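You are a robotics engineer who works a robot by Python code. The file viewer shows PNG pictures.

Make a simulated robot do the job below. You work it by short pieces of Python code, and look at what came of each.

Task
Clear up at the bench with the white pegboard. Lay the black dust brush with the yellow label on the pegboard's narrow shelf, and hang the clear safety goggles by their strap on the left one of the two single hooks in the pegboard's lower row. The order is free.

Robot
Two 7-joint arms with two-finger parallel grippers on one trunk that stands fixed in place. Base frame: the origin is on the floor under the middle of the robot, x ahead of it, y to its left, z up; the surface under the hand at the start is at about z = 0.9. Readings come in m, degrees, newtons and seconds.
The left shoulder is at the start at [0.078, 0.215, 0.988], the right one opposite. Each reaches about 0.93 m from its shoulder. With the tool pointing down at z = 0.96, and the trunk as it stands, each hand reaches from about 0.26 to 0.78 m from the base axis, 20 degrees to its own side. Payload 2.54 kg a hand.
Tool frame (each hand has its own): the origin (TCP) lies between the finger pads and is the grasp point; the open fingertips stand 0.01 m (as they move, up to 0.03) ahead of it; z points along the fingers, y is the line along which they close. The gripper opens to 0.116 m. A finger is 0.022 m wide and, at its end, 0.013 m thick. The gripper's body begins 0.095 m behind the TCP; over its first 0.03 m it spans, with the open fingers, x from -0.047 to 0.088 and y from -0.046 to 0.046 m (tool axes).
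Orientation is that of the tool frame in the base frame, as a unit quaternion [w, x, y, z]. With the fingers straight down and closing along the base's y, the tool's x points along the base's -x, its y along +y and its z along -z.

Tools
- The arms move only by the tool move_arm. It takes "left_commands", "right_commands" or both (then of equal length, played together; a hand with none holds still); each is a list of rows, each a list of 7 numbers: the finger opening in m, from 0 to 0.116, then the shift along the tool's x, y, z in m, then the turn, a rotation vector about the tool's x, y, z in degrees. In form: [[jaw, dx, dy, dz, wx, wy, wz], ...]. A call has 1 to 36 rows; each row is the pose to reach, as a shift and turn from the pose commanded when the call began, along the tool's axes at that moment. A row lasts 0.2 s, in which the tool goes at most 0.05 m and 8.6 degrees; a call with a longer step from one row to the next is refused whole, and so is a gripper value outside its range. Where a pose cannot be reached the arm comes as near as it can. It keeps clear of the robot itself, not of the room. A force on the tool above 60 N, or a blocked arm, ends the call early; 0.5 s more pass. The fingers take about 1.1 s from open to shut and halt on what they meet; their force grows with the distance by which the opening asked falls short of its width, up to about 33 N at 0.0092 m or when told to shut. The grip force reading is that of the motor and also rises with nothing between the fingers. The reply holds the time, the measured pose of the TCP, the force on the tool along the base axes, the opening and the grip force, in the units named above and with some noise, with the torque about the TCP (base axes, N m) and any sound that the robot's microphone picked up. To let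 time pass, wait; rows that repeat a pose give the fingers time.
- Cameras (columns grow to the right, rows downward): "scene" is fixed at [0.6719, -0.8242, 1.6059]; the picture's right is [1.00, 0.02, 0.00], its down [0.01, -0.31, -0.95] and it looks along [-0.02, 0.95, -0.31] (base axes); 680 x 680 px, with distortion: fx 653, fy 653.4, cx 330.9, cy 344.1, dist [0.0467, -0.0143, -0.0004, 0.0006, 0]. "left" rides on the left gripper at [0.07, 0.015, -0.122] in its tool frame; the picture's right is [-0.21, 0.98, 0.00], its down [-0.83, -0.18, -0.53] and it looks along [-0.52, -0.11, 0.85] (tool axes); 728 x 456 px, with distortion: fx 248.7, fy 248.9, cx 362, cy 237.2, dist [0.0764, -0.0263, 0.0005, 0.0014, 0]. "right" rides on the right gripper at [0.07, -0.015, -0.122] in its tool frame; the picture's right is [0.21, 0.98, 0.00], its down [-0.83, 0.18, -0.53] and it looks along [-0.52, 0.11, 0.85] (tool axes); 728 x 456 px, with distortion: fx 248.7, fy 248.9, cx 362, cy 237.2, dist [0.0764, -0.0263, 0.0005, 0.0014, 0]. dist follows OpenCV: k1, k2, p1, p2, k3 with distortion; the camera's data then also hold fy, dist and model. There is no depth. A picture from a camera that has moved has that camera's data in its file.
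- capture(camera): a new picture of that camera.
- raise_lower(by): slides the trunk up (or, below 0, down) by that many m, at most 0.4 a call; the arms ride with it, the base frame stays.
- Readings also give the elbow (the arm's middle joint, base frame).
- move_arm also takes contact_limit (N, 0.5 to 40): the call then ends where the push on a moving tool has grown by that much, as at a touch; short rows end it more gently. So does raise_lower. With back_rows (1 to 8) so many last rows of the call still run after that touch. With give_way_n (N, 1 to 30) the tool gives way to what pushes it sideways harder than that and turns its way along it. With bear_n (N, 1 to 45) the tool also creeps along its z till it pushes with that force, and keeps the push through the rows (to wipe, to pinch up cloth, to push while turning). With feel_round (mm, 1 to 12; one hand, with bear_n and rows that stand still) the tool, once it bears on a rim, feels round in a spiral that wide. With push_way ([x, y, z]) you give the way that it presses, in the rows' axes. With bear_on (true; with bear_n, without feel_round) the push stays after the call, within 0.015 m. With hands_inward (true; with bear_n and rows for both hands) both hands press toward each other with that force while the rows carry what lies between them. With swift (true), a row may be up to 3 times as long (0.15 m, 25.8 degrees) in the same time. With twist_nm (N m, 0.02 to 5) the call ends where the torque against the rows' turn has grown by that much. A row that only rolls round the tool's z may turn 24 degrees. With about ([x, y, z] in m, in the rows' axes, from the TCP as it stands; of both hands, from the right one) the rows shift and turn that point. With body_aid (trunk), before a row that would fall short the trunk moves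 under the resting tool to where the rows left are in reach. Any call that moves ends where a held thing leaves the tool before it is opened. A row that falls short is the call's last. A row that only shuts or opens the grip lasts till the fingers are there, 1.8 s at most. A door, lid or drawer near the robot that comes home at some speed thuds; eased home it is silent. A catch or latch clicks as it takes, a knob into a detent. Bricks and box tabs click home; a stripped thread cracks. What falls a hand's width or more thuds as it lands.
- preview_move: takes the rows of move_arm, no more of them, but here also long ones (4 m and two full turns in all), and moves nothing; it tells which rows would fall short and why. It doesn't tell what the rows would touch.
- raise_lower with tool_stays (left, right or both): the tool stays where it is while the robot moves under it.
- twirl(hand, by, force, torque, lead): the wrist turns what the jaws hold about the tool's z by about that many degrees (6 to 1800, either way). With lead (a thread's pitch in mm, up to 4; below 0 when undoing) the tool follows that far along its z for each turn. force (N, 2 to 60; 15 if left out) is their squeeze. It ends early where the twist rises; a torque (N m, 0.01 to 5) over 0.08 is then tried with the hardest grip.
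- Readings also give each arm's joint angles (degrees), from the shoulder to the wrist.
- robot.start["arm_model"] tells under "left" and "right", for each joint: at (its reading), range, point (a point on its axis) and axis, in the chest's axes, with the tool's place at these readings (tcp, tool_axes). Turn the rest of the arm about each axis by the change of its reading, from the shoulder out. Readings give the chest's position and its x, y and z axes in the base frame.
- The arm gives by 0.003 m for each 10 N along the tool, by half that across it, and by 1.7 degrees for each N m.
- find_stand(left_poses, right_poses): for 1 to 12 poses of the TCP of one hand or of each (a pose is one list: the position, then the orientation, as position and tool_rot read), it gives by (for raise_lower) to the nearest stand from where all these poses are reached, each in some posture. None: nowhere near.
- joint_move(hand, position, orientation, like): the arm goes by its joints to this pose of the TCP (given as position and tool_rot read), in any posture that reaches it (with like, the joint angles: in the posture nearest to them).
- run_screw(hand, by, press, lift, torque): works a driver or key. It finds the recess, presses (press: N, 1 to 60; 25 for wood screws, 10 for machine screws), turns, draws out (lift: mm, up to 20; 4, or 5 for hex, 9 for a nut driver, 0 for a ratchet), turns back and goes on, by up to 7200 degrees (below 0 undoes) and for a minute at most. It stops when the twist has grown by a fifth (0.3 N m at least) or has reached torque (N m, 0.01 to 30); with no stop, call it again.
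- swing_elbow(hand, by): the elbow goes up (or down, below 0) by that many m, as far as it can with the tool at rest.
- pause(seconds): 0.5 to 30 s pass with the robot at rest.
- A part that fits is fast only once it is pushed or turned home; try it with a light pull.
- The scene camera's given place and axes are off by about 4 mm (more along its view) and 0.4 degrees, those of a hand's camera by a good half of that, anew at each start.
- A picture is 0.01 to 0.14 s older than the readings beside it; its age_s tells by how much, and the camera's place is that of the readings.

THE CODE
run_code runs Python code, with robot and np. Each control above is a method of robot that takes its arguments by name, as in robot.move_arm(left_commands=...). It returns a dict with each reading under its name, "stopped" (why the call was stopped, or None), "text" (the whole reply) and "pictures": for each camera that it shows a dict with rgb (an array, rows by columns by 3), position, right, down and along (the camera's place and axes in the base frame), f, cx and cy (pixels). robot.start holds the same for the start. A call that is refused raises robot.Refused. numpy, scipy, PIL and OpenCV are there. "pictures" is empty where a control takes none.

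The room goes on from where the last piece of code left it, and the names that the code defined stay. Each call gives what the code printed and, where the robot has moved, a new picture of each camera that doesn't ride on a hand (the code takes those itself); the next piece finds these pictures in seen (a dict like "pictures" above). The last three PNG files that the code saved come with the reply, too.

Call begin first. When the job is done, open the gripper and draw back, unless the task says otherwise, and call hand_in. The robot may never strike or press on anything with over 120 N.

Request:
begin()

```text
The code runs in /workdir/runs/start0.
time_s: 0.0
left_position: [0.3566, 0.2154, 1.1455]
left_tool_rot: [0.0, 0.001, 1.0, -0.001]
left_contact_force: [-0.2, 0.4, -0.4]
left_torque: [0.0, -0.01, -0.02]
left_grip_width: 0.116
left_grasp_force: 0.1
left_joint angles: [-7.1, 138.9, 50.7, 98.6, -32.3, 108.0, -134.7]
left_elbow: [0.1234, 0.4341, 1.2592]
right_position: [0.3561, -0.2141, 1.1247]
right_tool_rot: [0.001, -0.001, 1.0, 0.0]
right_contact_force: [0.4, -0.3, -0.2]
right_torque: [-0.03, -0.03, 0.0]
right_grip_width: 0.1162
right_grasp_force: 0.1
right_joint angles: [-6.3, 138.0, 48.7, 102.3, -32.7, 105.1, -134.6]
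right_elbow: [0.1204, -0.4415, 1.2553]
trunk travel left (down, up): [-0.225, 0.064]
chest position: [0.0478, -0.0004, 0.9881]
chest axes: [[1.0, 0.0, 0.0], [0.0, 1.0, 0.0], [0.0, 0.0, 1.0]]
at 0 s; pictures: scene
```

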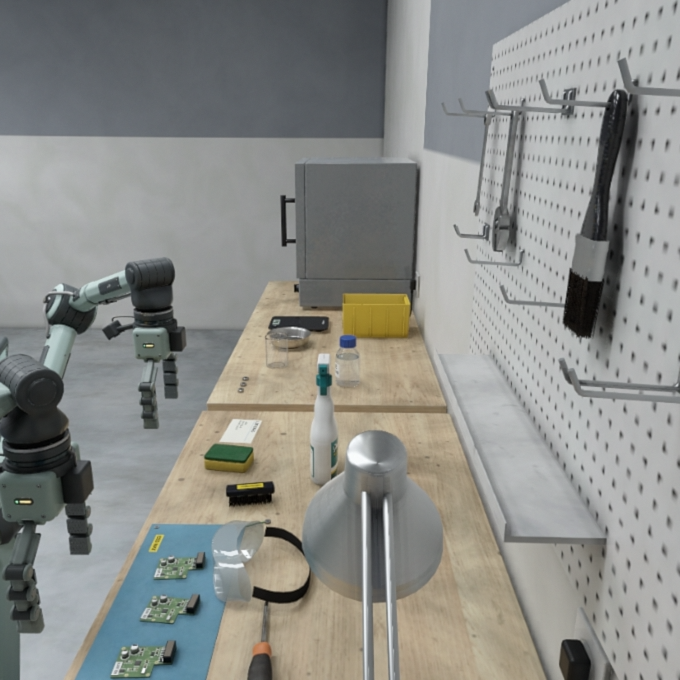

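```python
from PIL import Image
import cv2, json
print(robot.start.keys())
for k,v in robot.start.items():
    if k not in('pictures','text'): print(k, v)
def save(p,name,scale=1):
    im=Image.fromarray(p['rgb'])
    if scale!=1: im=im.resize((int(im.width*scale),int(im.height*scale)),Image.LANCZOS)
    im.save(name)
l=robot.capture(camera='left'); r=robot.capture(camera='right')
print(l.keys(), l['text'])
L0=l['pictures']['left']; R0=r['pictures']['right']; S0=robot.start['pictures']['scene']
print({k:v for k,v in L0.items() if k!='rgb'})
print({k:v for k,v in S0.items() if k!='rgb'})
save(L0,'l.png',1.5); save(R0,'r.png',1.5); save(S0,'s.png',2)
```

```text
dict_keys(['stopped', 'text', 'time_s', 'left_position', 'left_tool_rot', 'left_contact_force', 'left_torque', 'left_grip_width', 'left_grasp_force', 'left_joint angles', 'left_elbow', 'right_position', 'right_tool_rot', 'right_contact_force', 'right_torque', 'right_grip_width', 'right_grasp_force', 'right_joint angles', 'right_elbow', 'trunk travel left (down, up)', 'chest position', 'chest axes', 'pictures', 'arm_model'])
stopped None
time_s 0.0
left_position [0.3566, 0.2154, 1.1455]
left_tool_rot [0.0, 0.001, 1.0, -0.001]
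left_contact_force [-0.2, 0.4, -0.4]
left_torque [0.0, -0.01, -0.02]
left_grip_width 0.116
left_grasp_force 0.1
left_joint angles [-7.1, 138.9, 50.7, 98.6, -32.3, 108.0, -134.7]
left_elbow [0.1234, 0.4341, 1.2592]
right_position [0.3561, -0.2141, 1.1247]
right_tool_rot [0.001, -0.001, 1.0, 0.0]
right_contact_force [0.4, -0.3, -0.2]
right_torque [-0.03, -0.03, 0.0]
right_grip_width 0.1162
right_grasp_force 0.1
right_joint angles [-6.3, 138.0, 48.7, 102.3, -32.7, 105.1, -134.6]
right_elbow [0.1204, -0.4415, 1.2553]
trunk travel left (down, up) [-0.225, 0.064]
chest position [0.0478, -0.0004, 0.9881]
chest axes [[1.0, 0.0, 0.0], [0.0, 1.0, 0.0], [0.0, 0.0, 1.0]]
arm_model {'left': {'at': [-7.08, 138.91, 50.72, 98.64, -32.32, 108.02, -134.74], 'range': [[-66.0, 170.0], [-23.0, 147.0], [-147.0, 147.0], [2.0, 144.0], [-164.0, 164.0], [-115.0, 115.0], [-172.0, 172.0]], 'point': [[0.03, 0.1506, 0.0], [0.03, 0.215, 0.0], [0.0398, 0.284, 0.0785], [0.0763, 0.4334, 0.2703], [0.153, 0.3711, 0.3201], [0.3077, 0.2149, 0.3917], [0.3077, 0.2149, 0.3367]], 'axis': [[0.0, -1.0, 0.0], [0.9924, 0.0, -0.1232], [-0.0928, -0.6573, -0.7479], [0.717, 0.4771, -0.5083], [-0.6691, 0.6756, -0.3097], [0.7105, 0.7037, 0.0002], [-0.0004, 0.0001, 1.0]], 'slides': [False, False, False, False, False, False, False], 'tcp': [0.3078, 0.2149, 0.1567], 'tool_axes': [[-1.0, 0.0002, -0.0004], [0.0002, 1.0, -0.0001], [0.0004, -0.0001, -1.0]]}, 'right': {'at': [-6.27, 137.95, 48.66, 102.31, -32.72, 105.06, -134.56], 'range': [[-66.0, 170.0], [-23.0, 147.0], [-147.0, 147.0], [2.0, 144.0], [-164.0, 164.0], [-115.0, 115.0], [-172.0, 172.0]], 'point': [[0.03, -0.1506, 0.0], [0.03, -0.215, 0.0], [0.0385, -0.2853, 0.0775], [0.0726, -0.4383, 0.2669], [0.151, -0.3742, 0.3115], [0.3077, -0.2152, 0.3717], [0.3078, -0.2152, 0.3167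]], 'axis': [[0.0, -1.0, 0.0], [-0.994, 0.0, 0.1093], [0.0812, -0.6697, 0.7381], [-0.6979, 0.4905, 0.5218], [0.6779, 0.6875, 0.2604], [-0.7121, 0.7021, 0.0], [0.0004, 0.0003, -1.0]], 'slides': [False, False, False, False, False, False, False], 'tcp': [0.3078, -0.2151, 0.1367], 'tool_axes': [[-1.0, 0.0006, -0.0004], [0.0006, 1.0, 0.0003], [0.0004, 0.0003, -1.0]]}}
dict_keys(['stopped', 'text', 'taken', 'pictures']) taken
{'position': array([0.2857, 0.229 , 1.2662]), 'right': array([2.152e-01, 9.766e-01, 4.000e-04]), 'down': array([ 0.825, -0.182,  0.535]), 'along': array([ 0.5225, -0.1148, -0.8449]), 'f': 248.7, 'cx': 362.0, 'cy': 237.2, 'fy': 248.9, 'dist': array([ 0.0764, -0.0263,  0.0005,  0.0014,  0.    ]), 'model': 'radial', 'age_s': 0.02}
{'position': array([ 0.6719, -0.8242,  1.6059]), 'right': array([0.9997, 0.0238, 0.    ]), 'down': array([ 0.0074, -0.311 , -0.9504]), 'along': array([-0.0226,  0.9501, -0.3111]), 'f': 653.0, 'cx': 330.9, 'cy': 344.1, 'fy': 653.4, 'dist': array([ 0.0467, -0.0143, -0.0004,  0.0006,  0.    ]), 'model': 'radial', 'age_s': 0.035}
at 0 s; pictures: l.png, r.png, s.png
```

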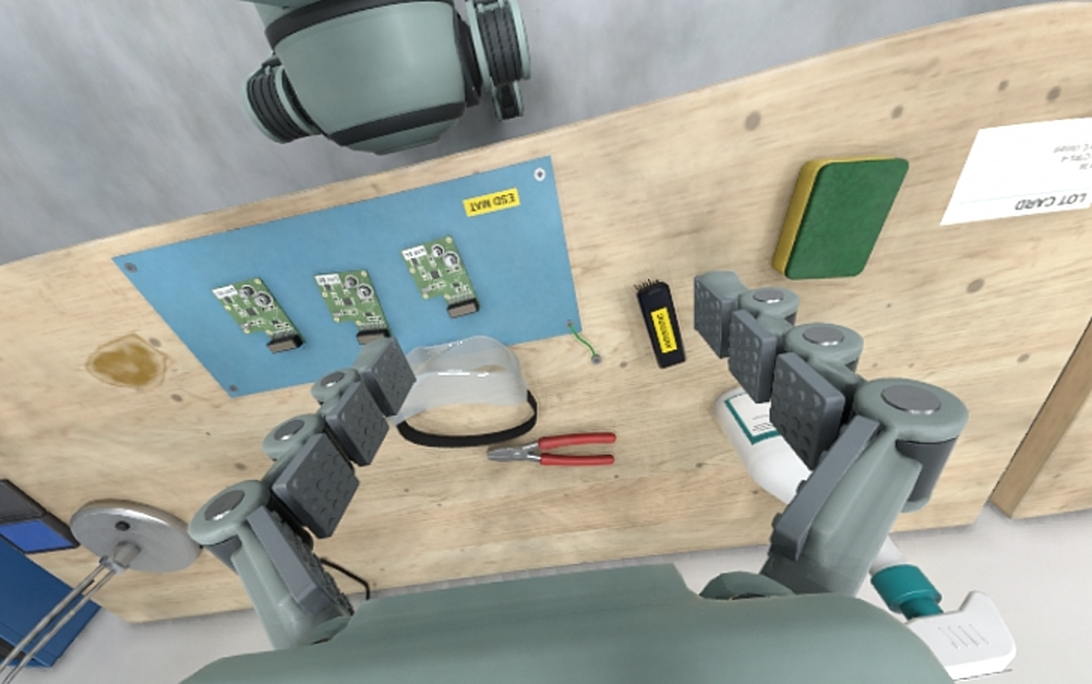

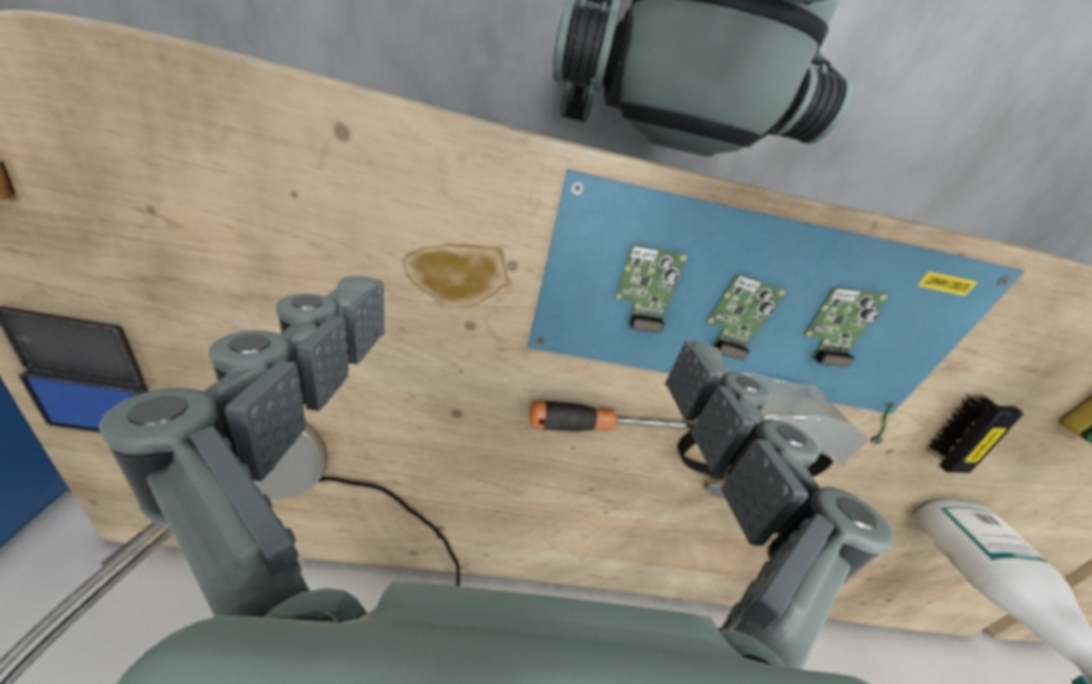

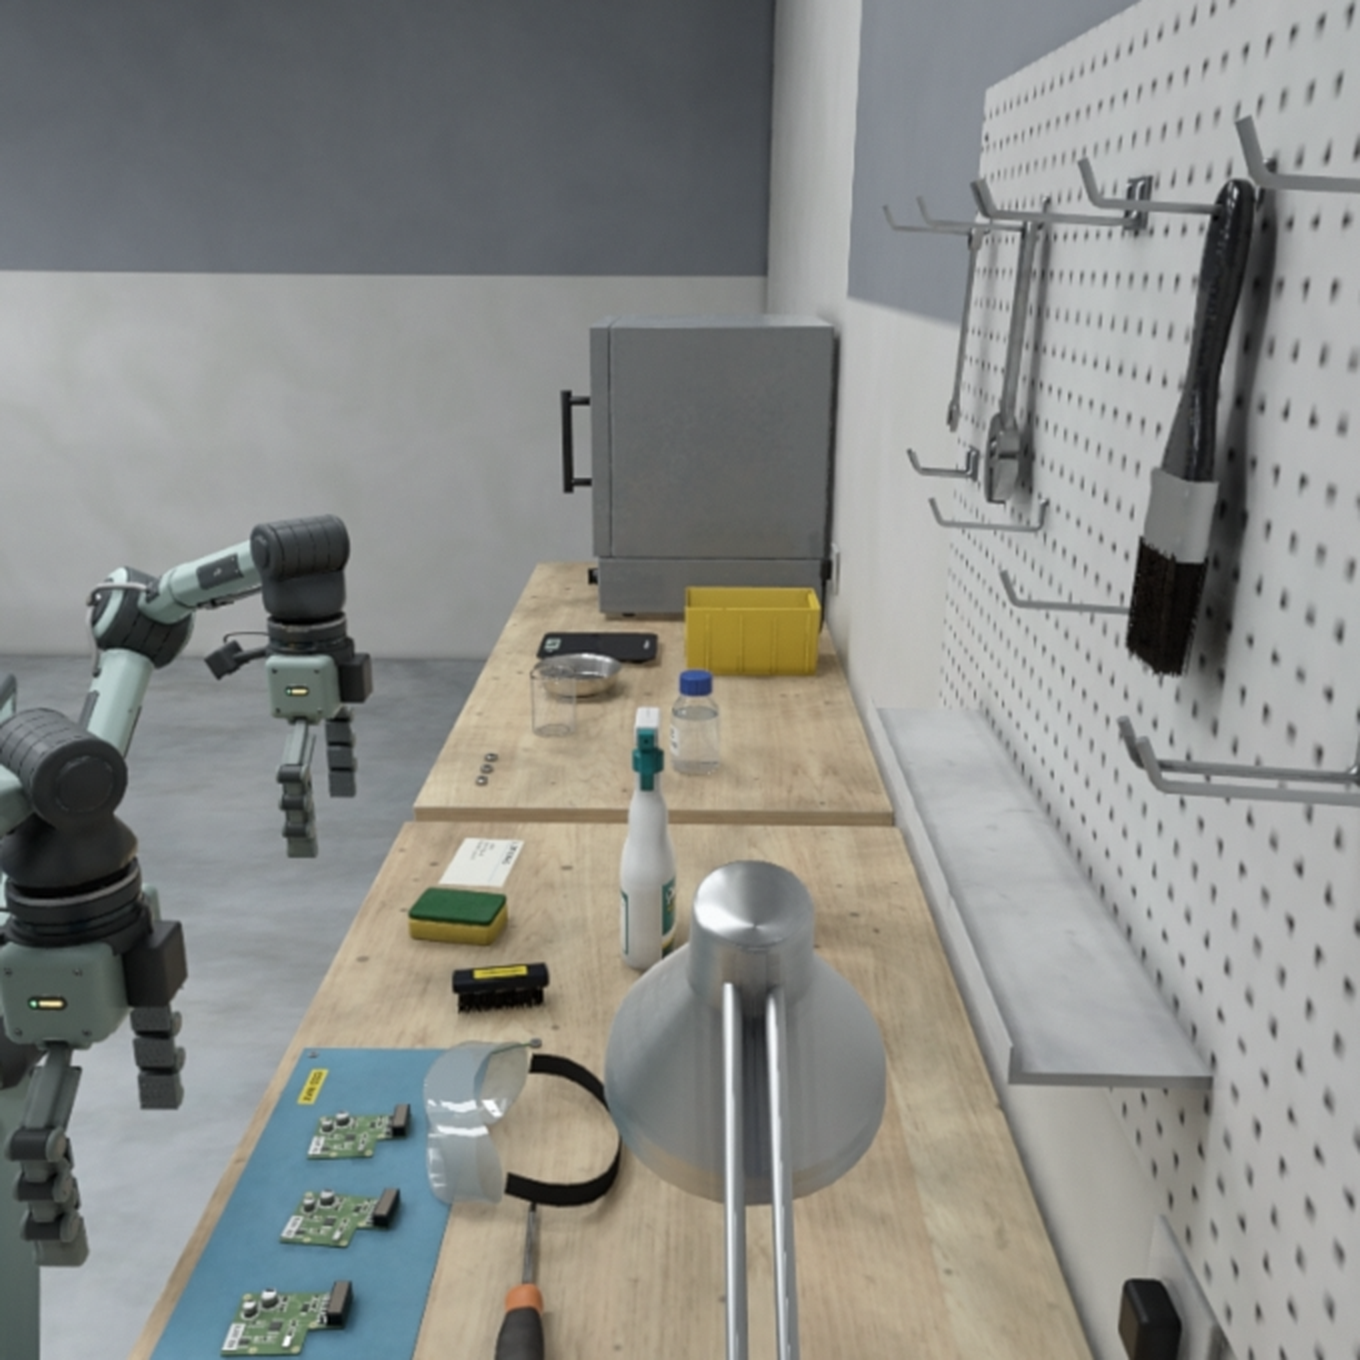

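```python
from scipy.spatial.transform import Rotation as Rot, Slerp
np.set_printoptions(precision=4,suppress=True)
def K(p): return np.array([[p['f'],0,p['cx']],[0,p.get('fy',p['f']),p['cy']],[0,0,1.]])
def Rc(p): return np.array([p['right'],p['down'],p['along']]).T
def ray(p,u,v):
    n=cv2.undistortPointsIter(np.array([[[u,v]]],float),K(p),np.array(p['dist'],float),None,None,(3,100,1e-9))[0,0]
    d=Rc(p)@np.array([n[0],n[1],1]); return np.array(p['position'],float),d/np.linalg.norm(d)
def proj(p,X):
    X=np.atleast_2d(np.array(X,float)); Xc=(X-p['position'])@Rc(p)
    return cv2.projectPoints(Xc,np.zeros(3),np.zeros(3),K(p),np.array(p['dist'],float))[0][:,0]
def onplane(p,u,v,ax,val):
    o,d=ray(p,u,v); return o+d*(val-o[ax])/d[ax]
def tri(*obs):
    A=np.zeros((3,3));b=np.zeros(3);rs=[]
    for p,u,v in obs:
        o,d=ray(p,u,v);M=np.eye(3)-np.outer(d,d);A+=M;b+=M@o;rs.append((o,M))
    X=np.linalg.solve(A,b); return X,np.array([np.linalg.norm(M@(X-o)) for o,M in rs])
def crop(p,box,name,scale=4,pts=None,step=20):
    from PIL import ImageDraw
    x0,y0,x1,y1=box
    im=Image.fromarray(p['rgb']).crop(box).resize((int((x1-x0)*scale),int((y1-y0)*scale)),Image.BICUBIC)
    d=ImageDraw.Draw(im)
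    for x in range((x0//step+1)*step,x1,step):
        X=(x-x0+.5)*scale; d.line([X,0,X,8],fill='red'); d.text((X+2,8),str(x),fill='red')
    for y in range((y0//step+1)*step,y1,step):
        Y=(y-y0+.5)*scale; d.line([0,Y,8,Y],fill='red'); d.text((10,Y-4),str(y),fill='red')
    if pts is not None:
        for u,v in pts:
            X=(u-x0+.5)*scale;Y=(v-y0+.5)*scale; d.ellipse([X-3,Y-3,X+3,Y+3],outline='magenta')
    im.save(name)
print('mat corner',tri((S0,152,524.5),(L0,550/1.5,156/1.5),(R0,1022/1.5,270/1.5)))
print('brush label',tri((S0,250,486),(L0,664/1.5,330/1.5),(R0,986/1.5,445/1.5)))
print('green stud',tri((S0,268,521.5),(L0,597/1.5,358/1.5),(R0,877/1.5,440/1.5)))
print('esd label',tri((S0,156.5,543),(L0,491/1.5,202/1.5),(R0,947/1.5,284/1.5)))
print('bottle teal',tri((S0,324,380),(L0,905/1.5,590/1.5)))
print('lamp base',tri((L0,135/1.5,535/1.5),(R0,280/1.5,455/1.5)))
crop(S0,(420,40,680,420),'a.png',3.5)
crop(S0,(190,440,350,640),'b.png',5)
crop(L0,(240,170,480,330),'c.png',5)
```

```text
mat corner (array([0.3146, 0.2275, 0.9019]), array([0.0033, 0.0015, 0.0033]))
brush label (array([0.4857, 0.3079, 0.9378]), array([0.0025, 0.0005, 0.0023]))
green stud (array([0.5283, 0.2395, 0.9029]), array([0.0025, 0.0014, 0.0026]))
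esd label (array([0.3393, 0.1683, 0.9041]), array([0.0026, 0.0009, 0.003 ]))
bottle teal (array([0.6278, 0.4198, 1.1191]), array([0.0021, 0.0021]))
lamp base (array([ 0.6654, -0.4494,  0.9344]), array([0.0052, 0.0052]))
at 0 s; pictures: a.png, b.png, c.png
```

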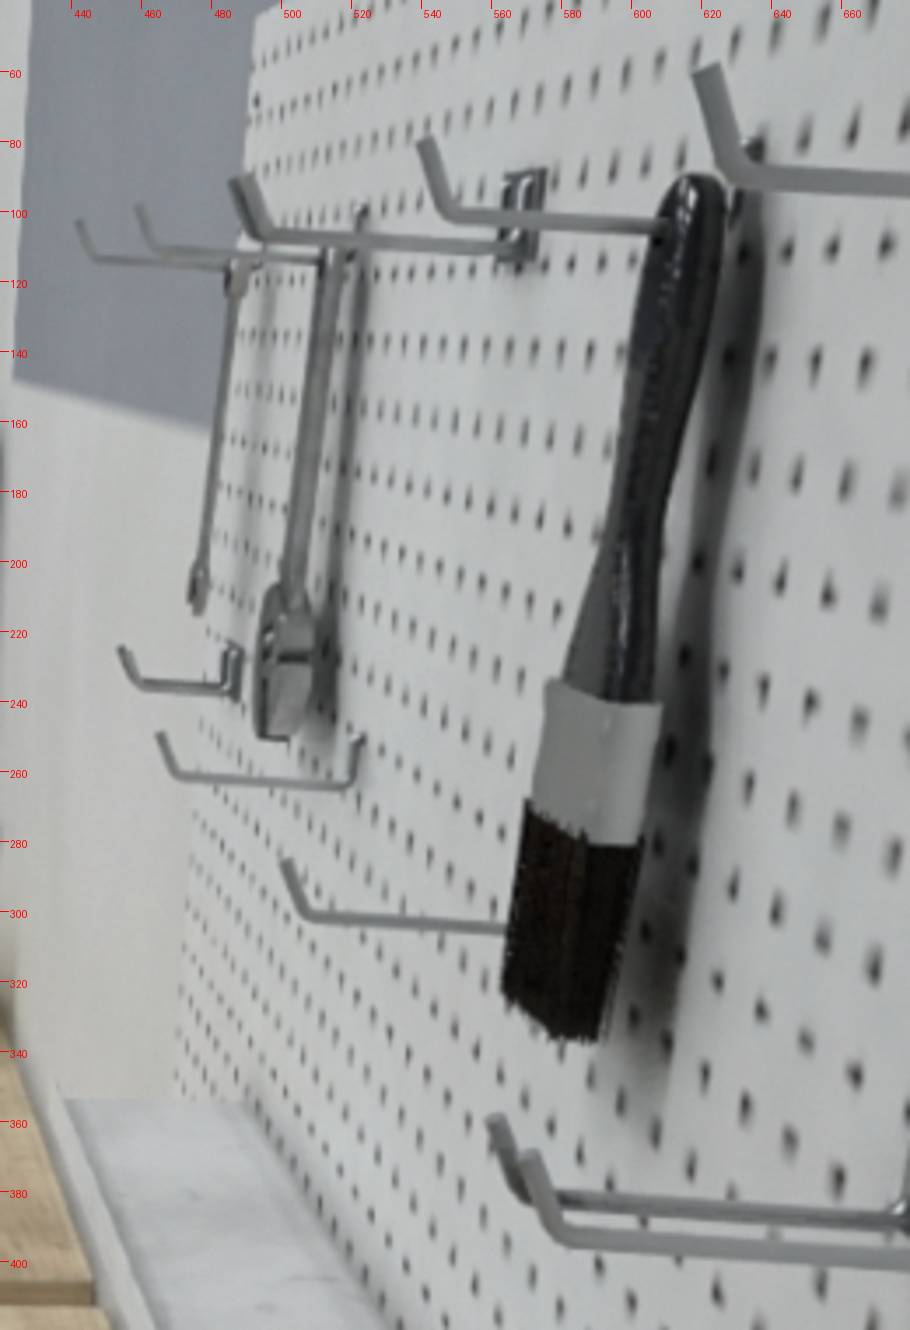

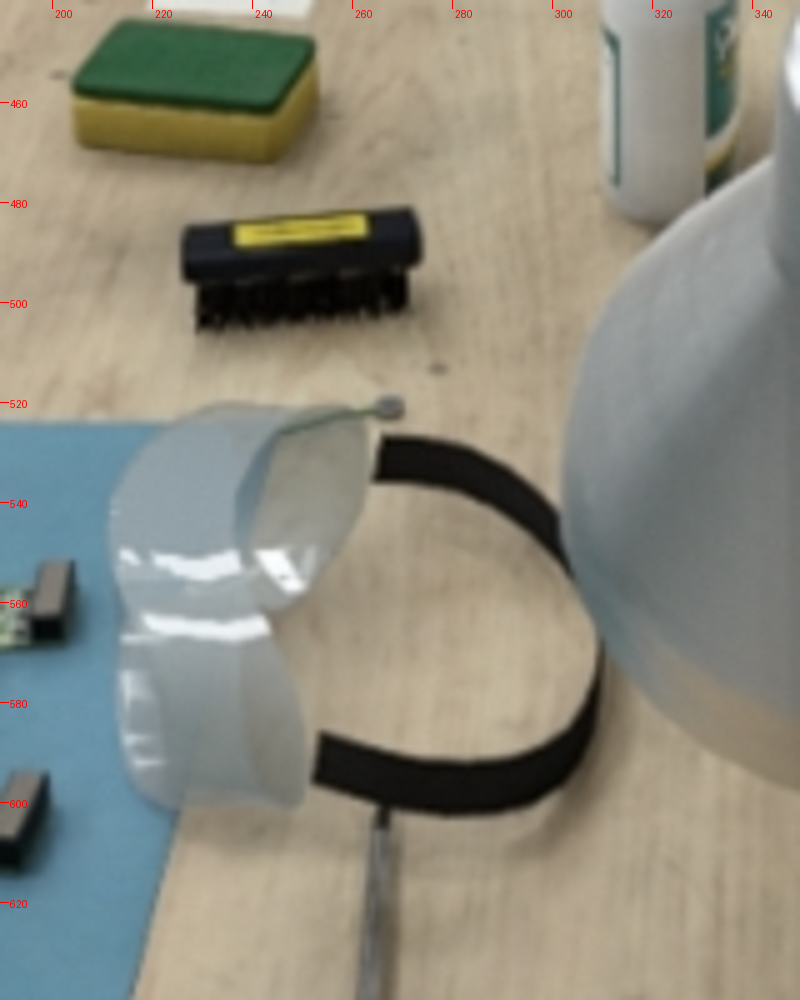

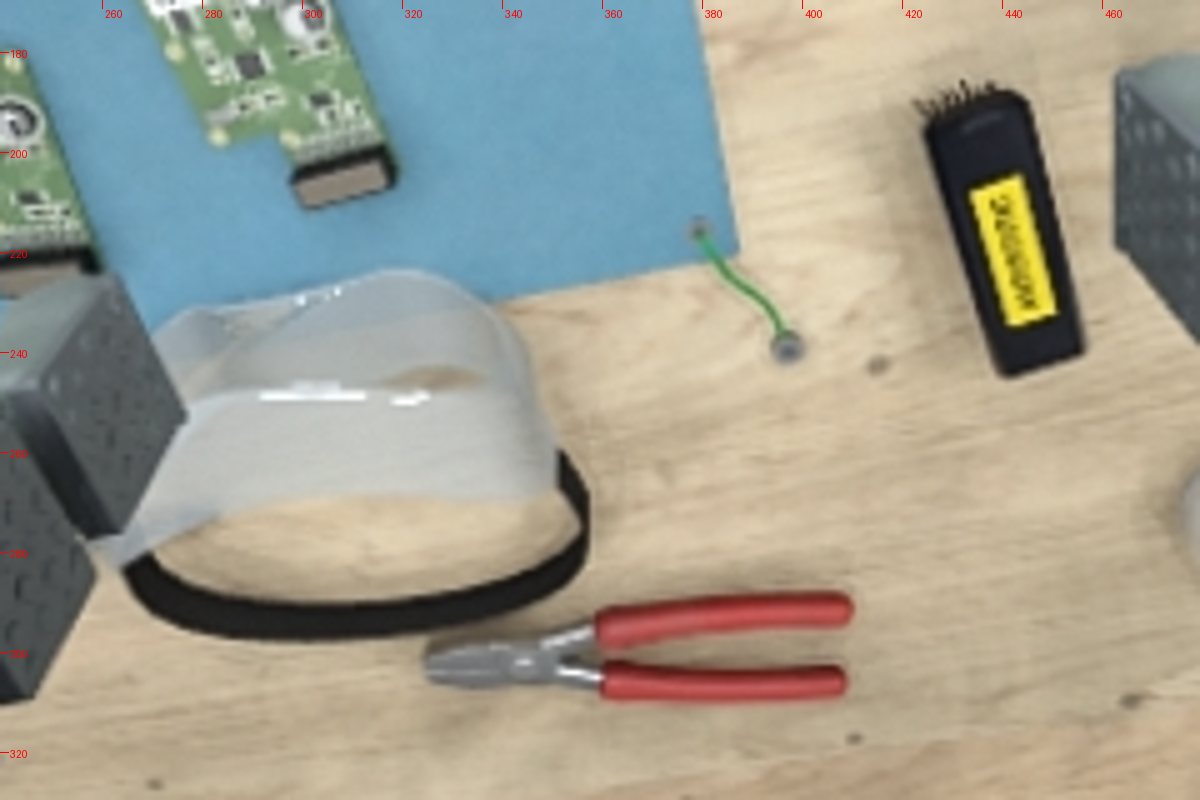

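```python
ST=dict(robot.start)
def upd(r):
    for k,v in r.items():
        if k not in('pictures',): ST[k]=v
    return r
def q2R(q): return Rot.from_quat([q[1],q[2],q[3],q[0]])
def R2q(R):
    q=R.as_quat(); return [float(q[3]),float(q[0]),float(q[1]),float(q[2])]
def pose(h): return np.array(ST[h+'_position'],float), q2R(ST[h+'_tool_rot'])
JAW={'left':0.116,'right':0.116}
DOWN=Rot.from_matrix(np.array([[-1,0,0],[0,1,0],[0,0,-1.]]))
def ori(pitch=0,yaw=0,roll=0):
    # roll about tool z; pitch: fingers lean forward; yaw about base z
    return Rot.from_euler('z',yaw,degrees=True)*Rot.from_euler('y',-pitch,degrees=True)*DOWN*Rot.from_euler('z',roll,degrees=True)
def mkrows(h,wps,jaw=None,step=0.03,astep=6.0,start=None):
    p0,R0_=pose(h) if start is None else start
    jaw=JAW[h] if jaw is None else jaw
    rows=[];pa,Ra=p0,R0_
    for pb,Rb in wps:
        pb=pa if pb is None else np.array(pb,float); Rb=Ra if Rb is None else Rb
        dr=(Ra.inv()*Rb).as_rotvec()
        n=max(1,int(np.ceil(max(np.linalg.norm(pb-pa)/step,np.degrees(np.linalg.norm(dr))/astep))))
        for i in range(1,n+1):
            t=i/n;p=pa+(pb-pa)*t;R=Ra*Rot.from_rotvec(dr*t)
            rows.append([float(jaw)]+[float(x) for x in R0_.inv().apply(p-p0)]+[float(x) for x in np.degrees((R0_.inv()*R).as_rotvec())])
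        pa,Ra=pb,Rb
    return rows
def rep(h):
    p,R=pose(h);M=R.as_matrix()
    print(h,'t',ST['time_s'],'stop:',ST.get('stopped'),'| p',p,'z',M[:,2].round(3),'y',M[:,1].round(3),'F',ST[h+'_contact_force'],'T',ST[h+'_torque'],'w',ST[h+'_grip_width'],'g',ST[h+'_grasp_force'],'\n   J',ST[h+'_joint angles'],'elbow',ST[h+'_elbow'],'chest',ST['chest position'][2])
    known=('time_s','left_','right_','trunk','chest')
    ex=[l for l in ST['text'].split('\n') if not l.startswith(known)]
    if ex: print('   >>',' | '.join(ex))
def prev(h,wps,jaw=None,step=0.05,astep=8.5):
    rows=mkrows(h,wps,jaw,step,astep)
    r=robot.preview_move(**{h+'_commands':rows}); print(len(rows),'rows:',r['text']); return r
def go(h,wps,jaw=None,step=0.03,astep=6.0,hold=1,**kw):
    rows=mkrows(h,wps,jaw,step,astep)
    rows+= [rows[-1]]*hold
    assert len(rows)<=36,len(rows)
    if jaw is not None: JAW[h]=jaw
    r=upd(robot.move_arm(**{h+'_commands':rows},**kw)); rep(h); return r
def grip(h,w,n=2):
    JAW[h]=w
    r=upd(robot.move_arm(**{h+'_commands':[[w,0,0,0,0,0,0]]*n})); rep(h); return r
def cap(c): return robot.capture(camera=c)['pictures'][c]
prev('left',[([0.47,0.2,1.25],ori(50))])
```

```text
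6 rows: every row is in reach
at 0 s; pictures: scene
```

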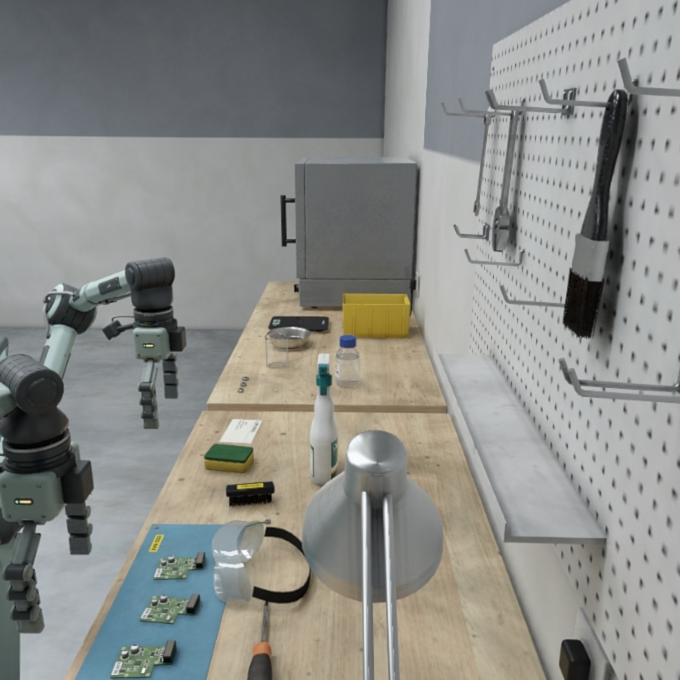

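```python
r=go('left',[([0.50,0.2,1.30],ori(70))])
print(r['pictures'].keys())
L1=cap('left'); save(L1,'l.png',2)
```

```text
left t 2.9 stop: None | p [0.4996 0.1984 1.2988] z [ 0.938 -0.001 -0.345] y [0.002 1.    0.004] F [-0.4, -0.4, -0.1] T [0.02, -0.04, 0.03] w 0.116 g 0.1 
   J [3.0, 137.0, 50.8, 107.6, -79.6, 63.8, -124.0] elbow [0.0803, 0.4433, 1.2524] chest 0.9881
   >> left joints allow a turn about the tool's z of: [50.0, -300.0]
dict_keys([])
at 3 s; pictures: scene, l.png
```

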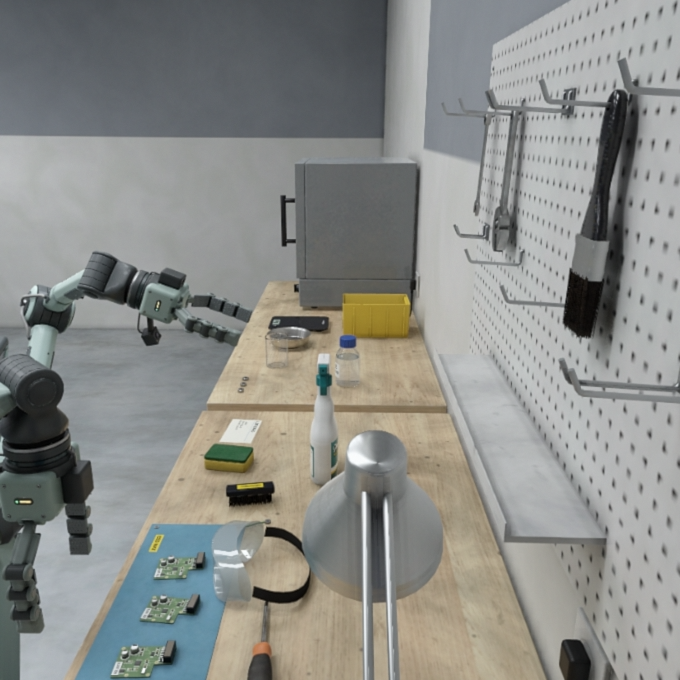

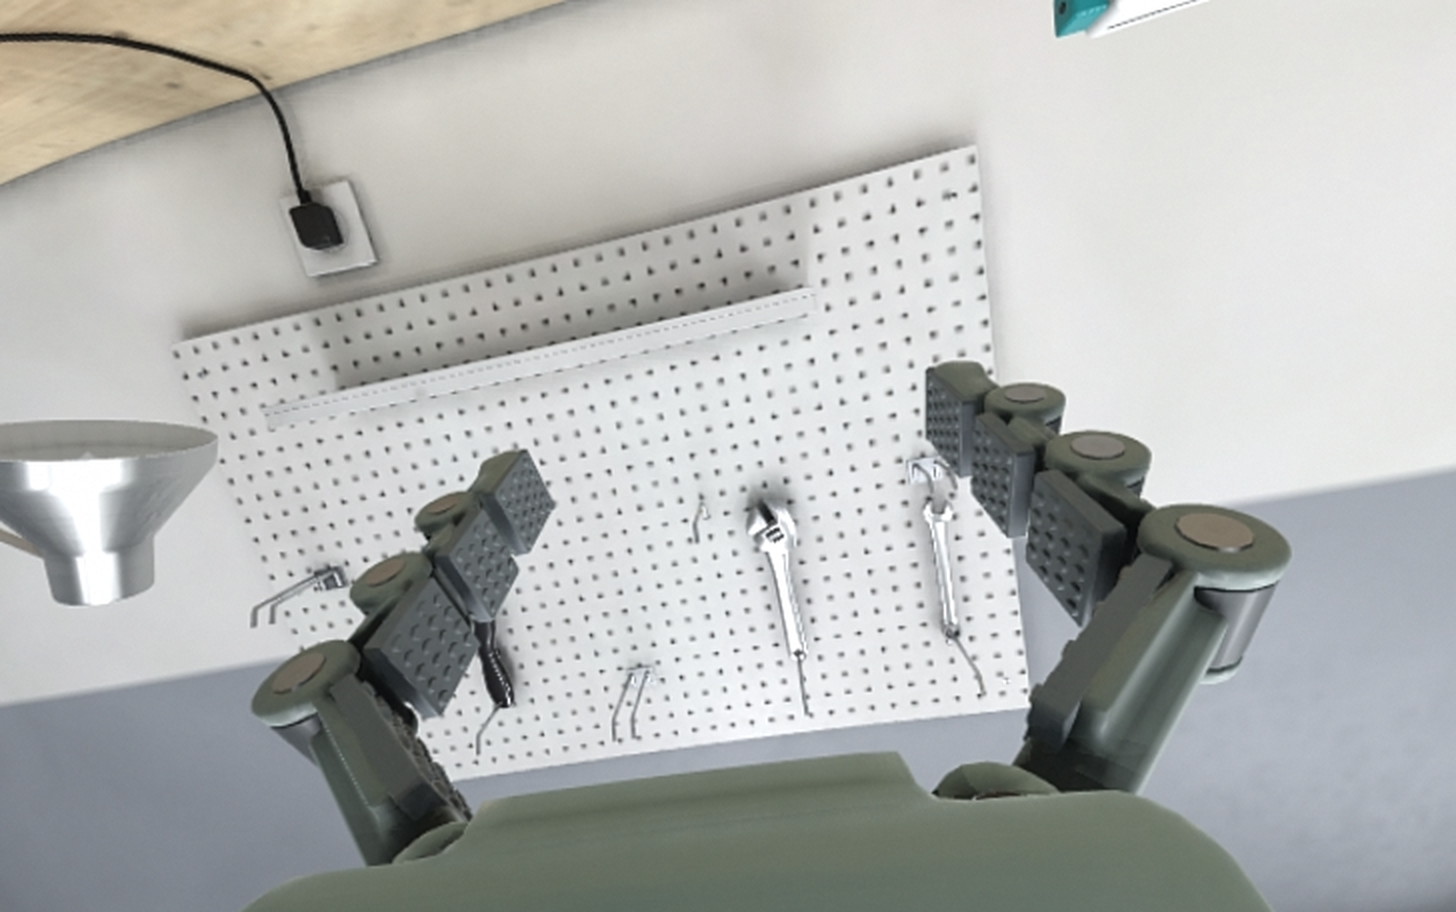

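```python
r=go('left',[([0.66,0.14,1.42],ori(92))])
L2=cap('left'); Image.fromarray(L2['rgb']).rotate(180).resize((1456,912),Image.LANCZOS).save('l.png')
```

```text
left t 5.0 stop: None | p [0.6495 0.1471 1.4154] z [1.    0.006 0.023] y [-0.006  1.    -0.   ] F [-0.1, -0.4, -0.4] T [-0.01, 0.05, -0.02] w 0.116 g 0.0 
   J [-39.1, 146.8, 90.8, 82.5, -122.9, 66.0, -123.6] elbow [0.2708, 0.3899, 1.225] chest 0.9879
   >> left hand out of reach, approached as far as the arm can: row 7 (row 7: joint 2 at its end (1 is at the shoulder); short by 0.011 m and 1.0 degrees) | left joints allow a turn about the tool's z of: [50.0, -290.0]
at 5 s; pictures: scene, l.png
```

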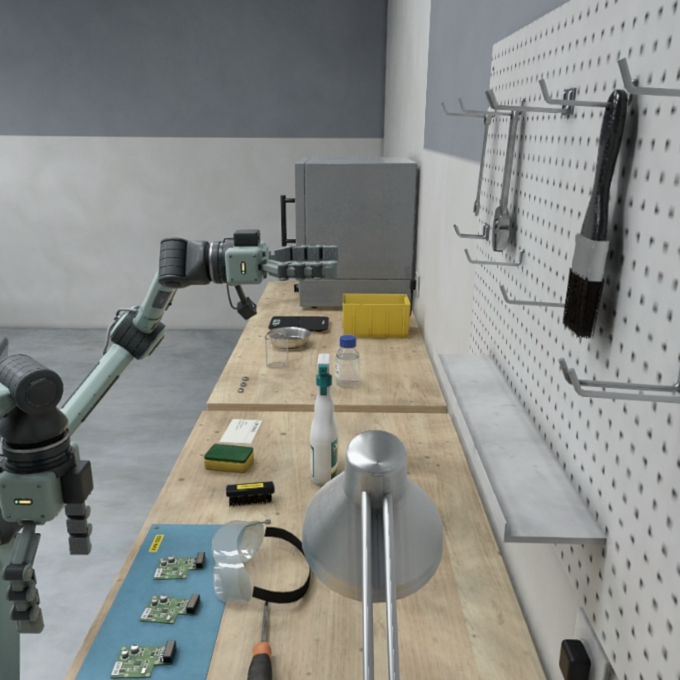

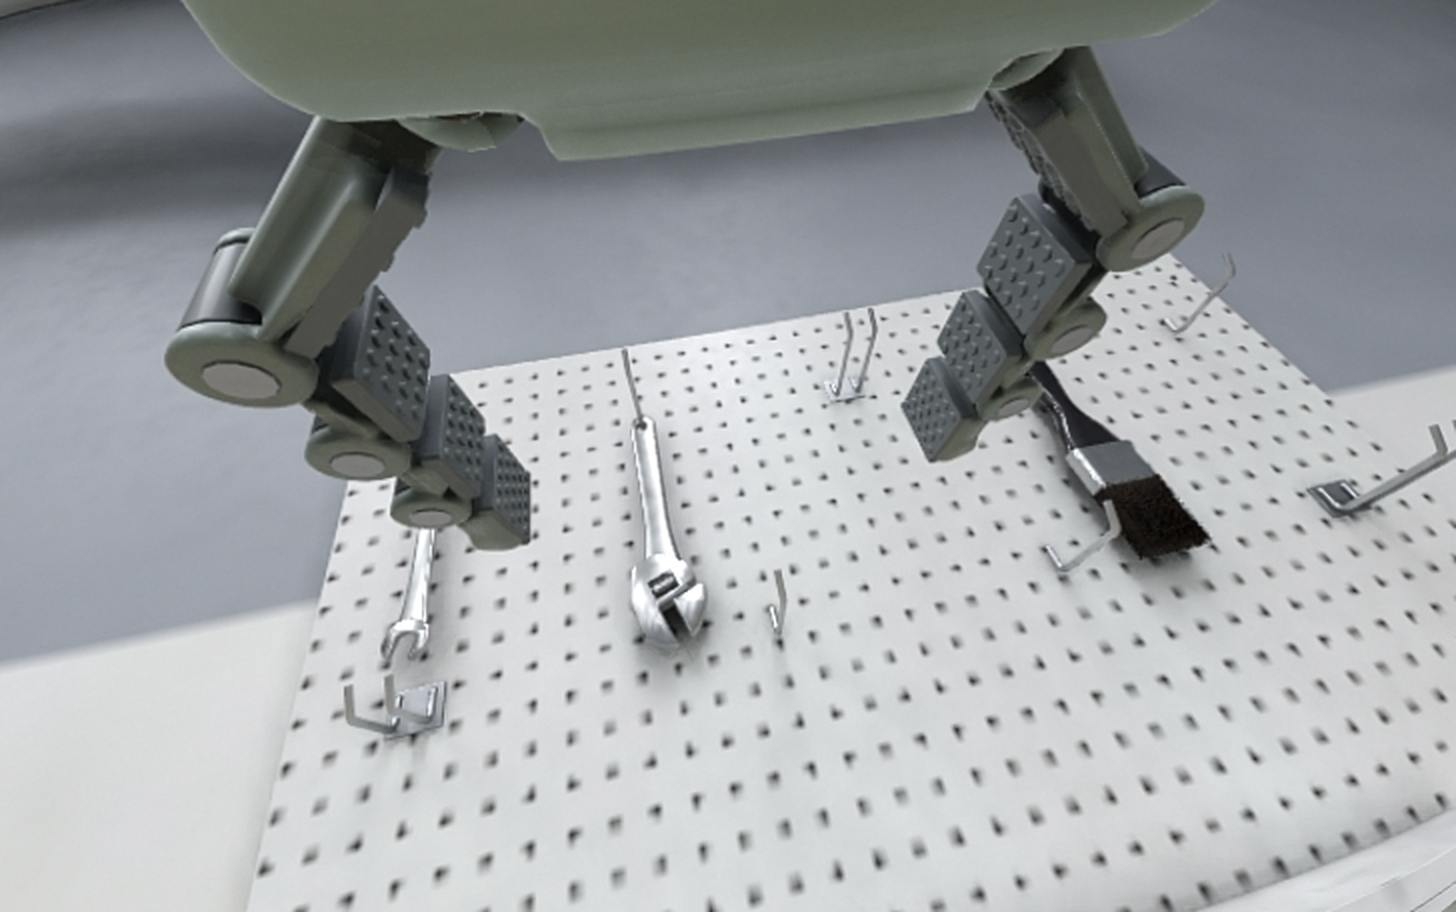

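```python
crop(L2,(310,120,370,190),'a.png',12,step=10)
crop(L1,(320,230,380,290),'b.png',12,step=10)
crop(S0,(450,230,540,320),'c.png',10,step=10)
```

```text
at 5 s; pictures: a.png, b.png, c.png
```

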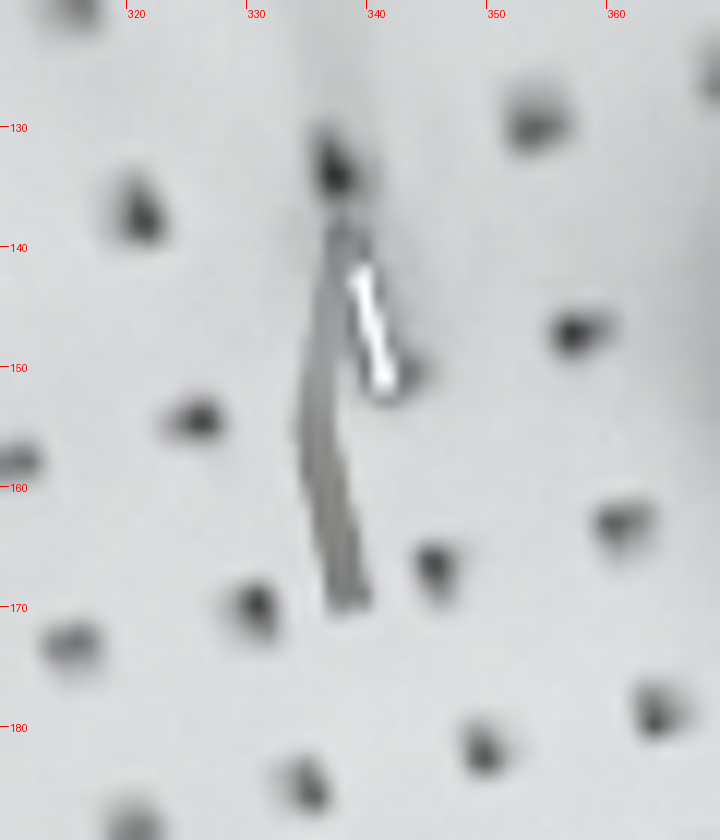

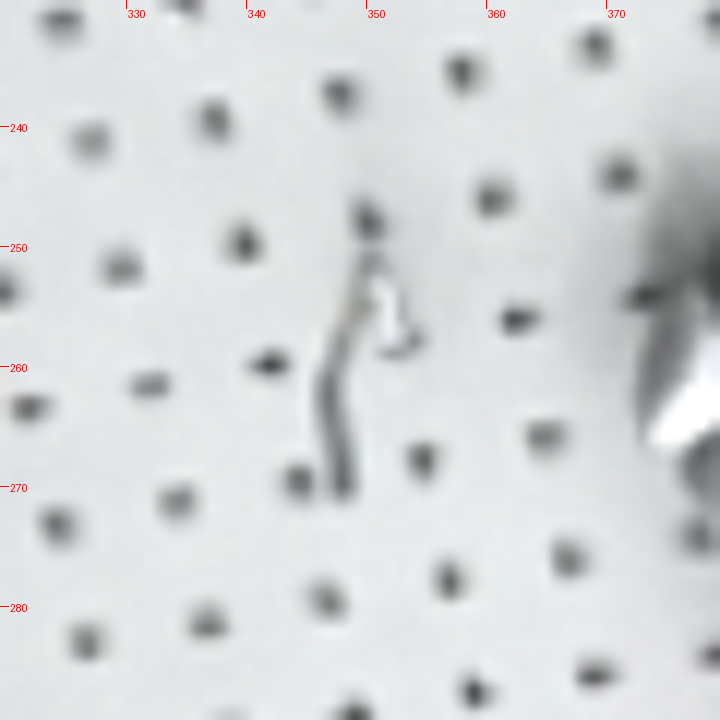

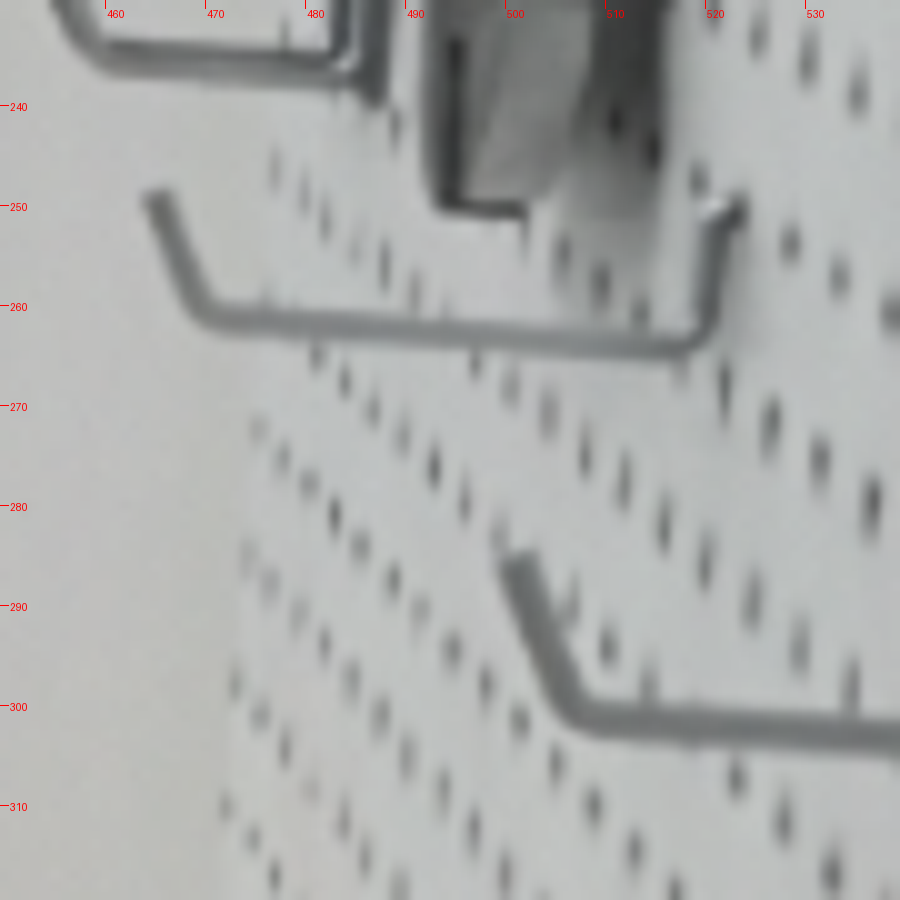

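```python
print('tip',tri((S0,465,248.7),(L2,338.5,170.2),(L1,348,270.8)))
print('bend',tri((S0,470,261.3),(L2,335.6,155),(L1,346.7,262)))
print('root',tri((S0,519.5,264.3),(L2,338.5,139.5),(L1,350.5,251.5)))
print('hole',tri((S0,523,250.5),(L2,343,150.5),(L1,353.5,258)))
print('hook2 tip',tri((S0,501,285),(L2,727.5-1108/2,455.5-502/2)))
crop(S0,(425,335,625,560),'a.png',5)
crop(L1,(110,120,430,230),'b.png',4.5)
crop(L1,(0,190,130,320),'c.png',5)
```

```text
tip (array([0.8428, 0.1134, 1.4397]), array([0.0043, 0.0008, 0.0037]))
bend (array([0.8508, 0.1135, 1.4224]), array([0.0033, 0.0003, 0.003 ]))
root (array([0.9212, 0.1134, 1.419 ]), array([0.0025, 0.0003, 0.0023]))
hole (array([0.9253, 0.1159, 1.4373]), array([0.0037, 0.0013, 0.0026]))
hook2 tip (array([ 0.8427, -0.1135,  1.4408]), array([0.0023, 0.0023]))
at 5 s; pictures: a.png, b.png, c.png
```

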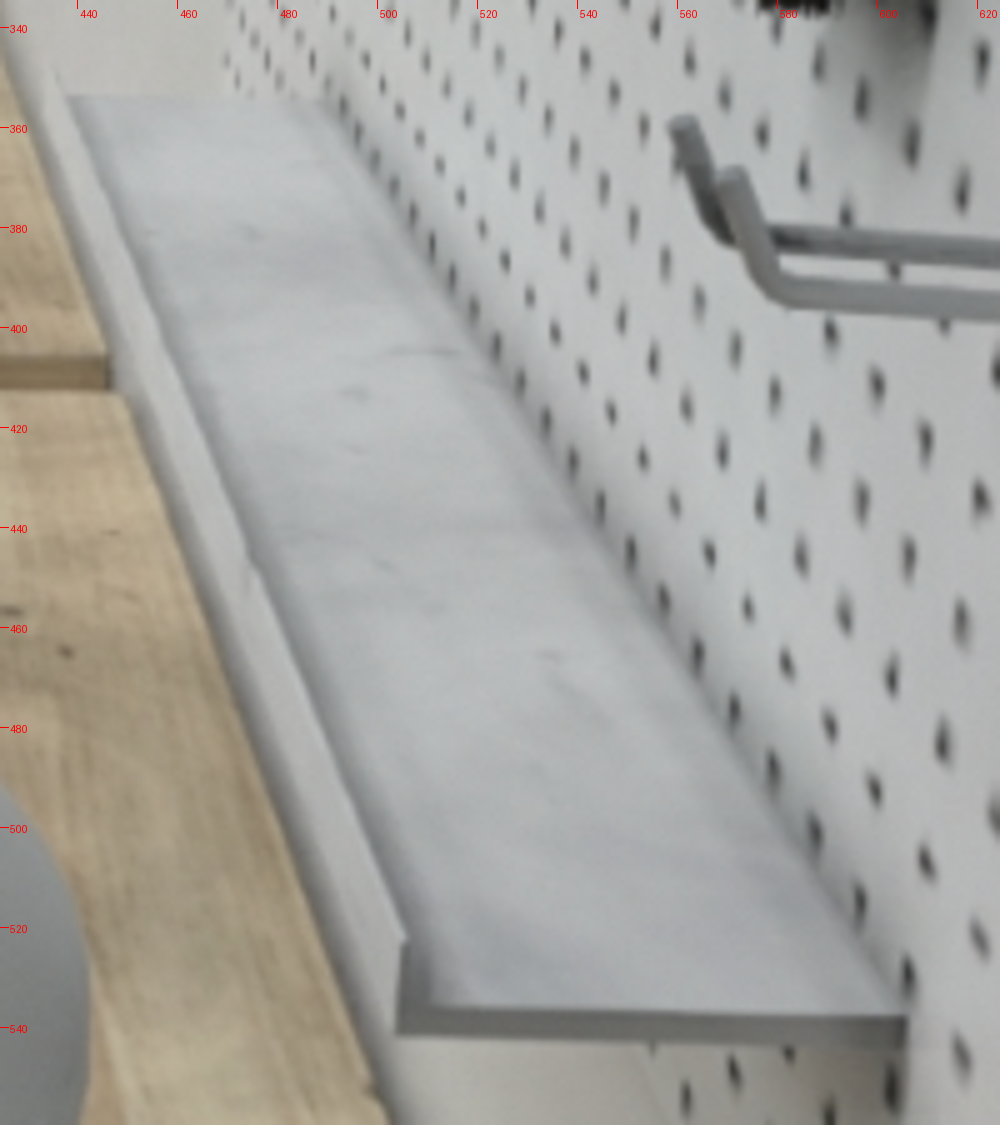

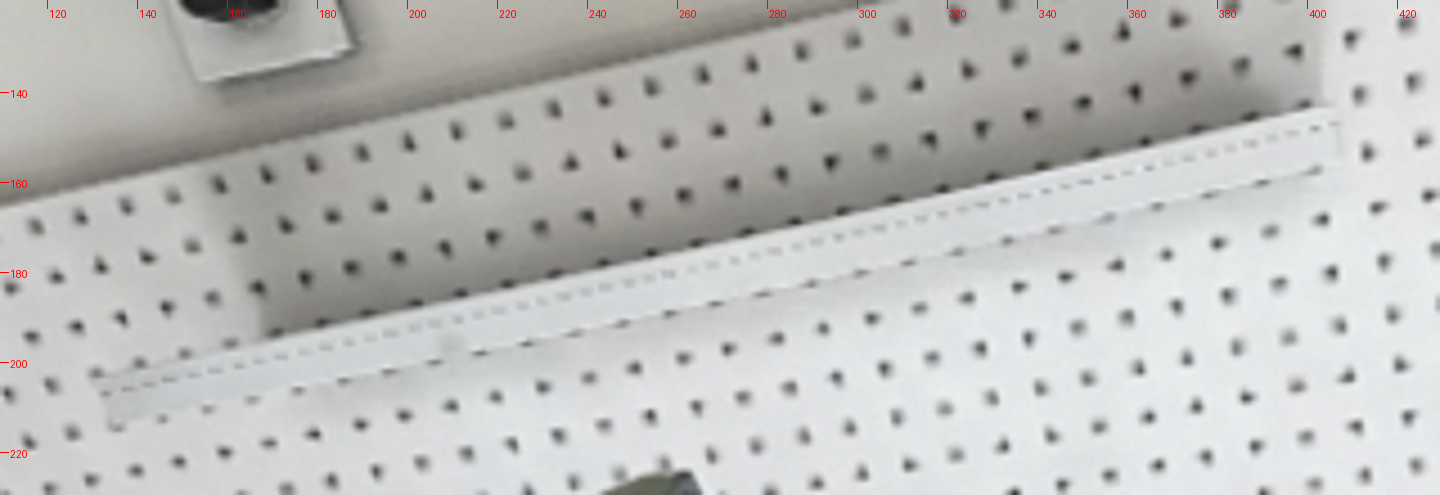

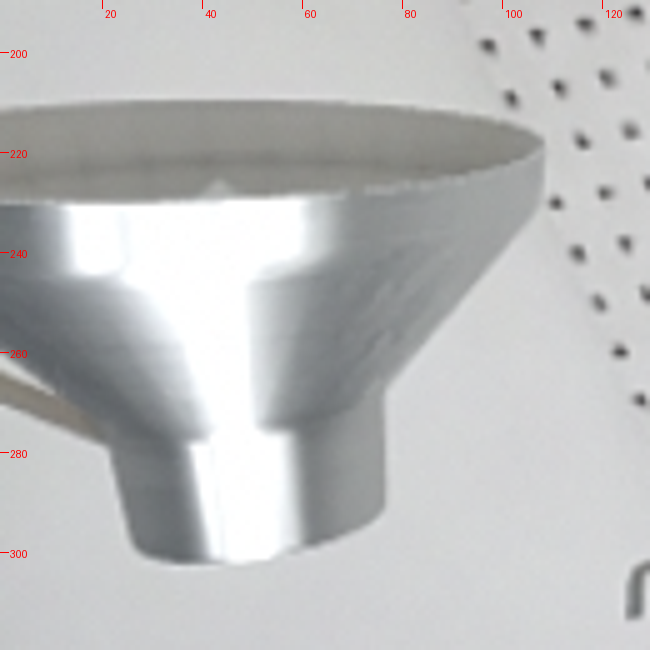

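```python
print('shelf front bottom right',tri((S0,504,541.3),(L1,130,204)))
print('shelf lip top right',tri((S0,505,523),(L1,133,214)))
print('shelf back right',onplane(S0,606,537.5,0,0.926), onplane(S0,488,354,0,0.926))
print('shelf lip left', tri((S0,434,346),(L1,408,155)))
print('lamp top',tri((S0,377,452),(L1,50,298)))
print('bottle top',onplane(S0,324,354,1,0.45),onplane(S0,324,364,1,0.41), onplane(S0,324,483,2,0.9))
for name,p,R in [('shelf p45',[0.88,0.1,1.27],ori(45)),('shelf p60',[0.88,0.1,1.27],ori(60)),('shelf p30',[0.88,0.1,1.27],ori(30)),('shelf p45 y0',[0.88,0.0,1.27],ori(45)),('shelf p45 y-.05',[0.88,-0.05,1.27],ori(45)),
  ('hook90',[0.88,0.113,1.45],ori(90)),('hook70',[0.88,0.113,1.45],ori(70)),('hook90 r90',[0.88,0.113,1.45],ori(90,0,-90)),('hook90 r180',[0.88,0.113,1.45],ori(90,0,180)),('hook90 low',[0.85,0.113,1.33],ori(90))]:
    print(name, robot.find_stand(left_poses=[list(p)+R2q(R)])['text'])
```

```text
shelf front bottom right (array([ 0.8281, -0.267 ,  1.22  ]), array([0.0012, 0.0012]))
shelf lip top right (array([ 0.8271, -0.2675,  1.24  ]), array([0.002, 0.002]))
shelf back right [ 0.926  -0.2664  1.2276] [0.926  0.288  1.2253]
shelf lip left (array([0.8268, 0.2688, 1.2432]), array([0.0026, 0.0026]))
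lamp top (array([ 0.6992, -0.3209,  1.3441]), array([0.0004, 0.0004]))
bottle top [0.6273 0.45   1.1671] [0.6287 0.41   1.1596] [0.6284 0.3925 0.9   ]
shelf p45 by: None
shelf p60 by: None
shelf p30 by: None
shelf p45 y0 by: None
shelf p45 y-.05 by: None
hook90 by: None
hook70 by: None
hook90 r90 by: None
hook90 r180 by: None
hook90 low by: 0.0
at 5 s; pictures: scene
```

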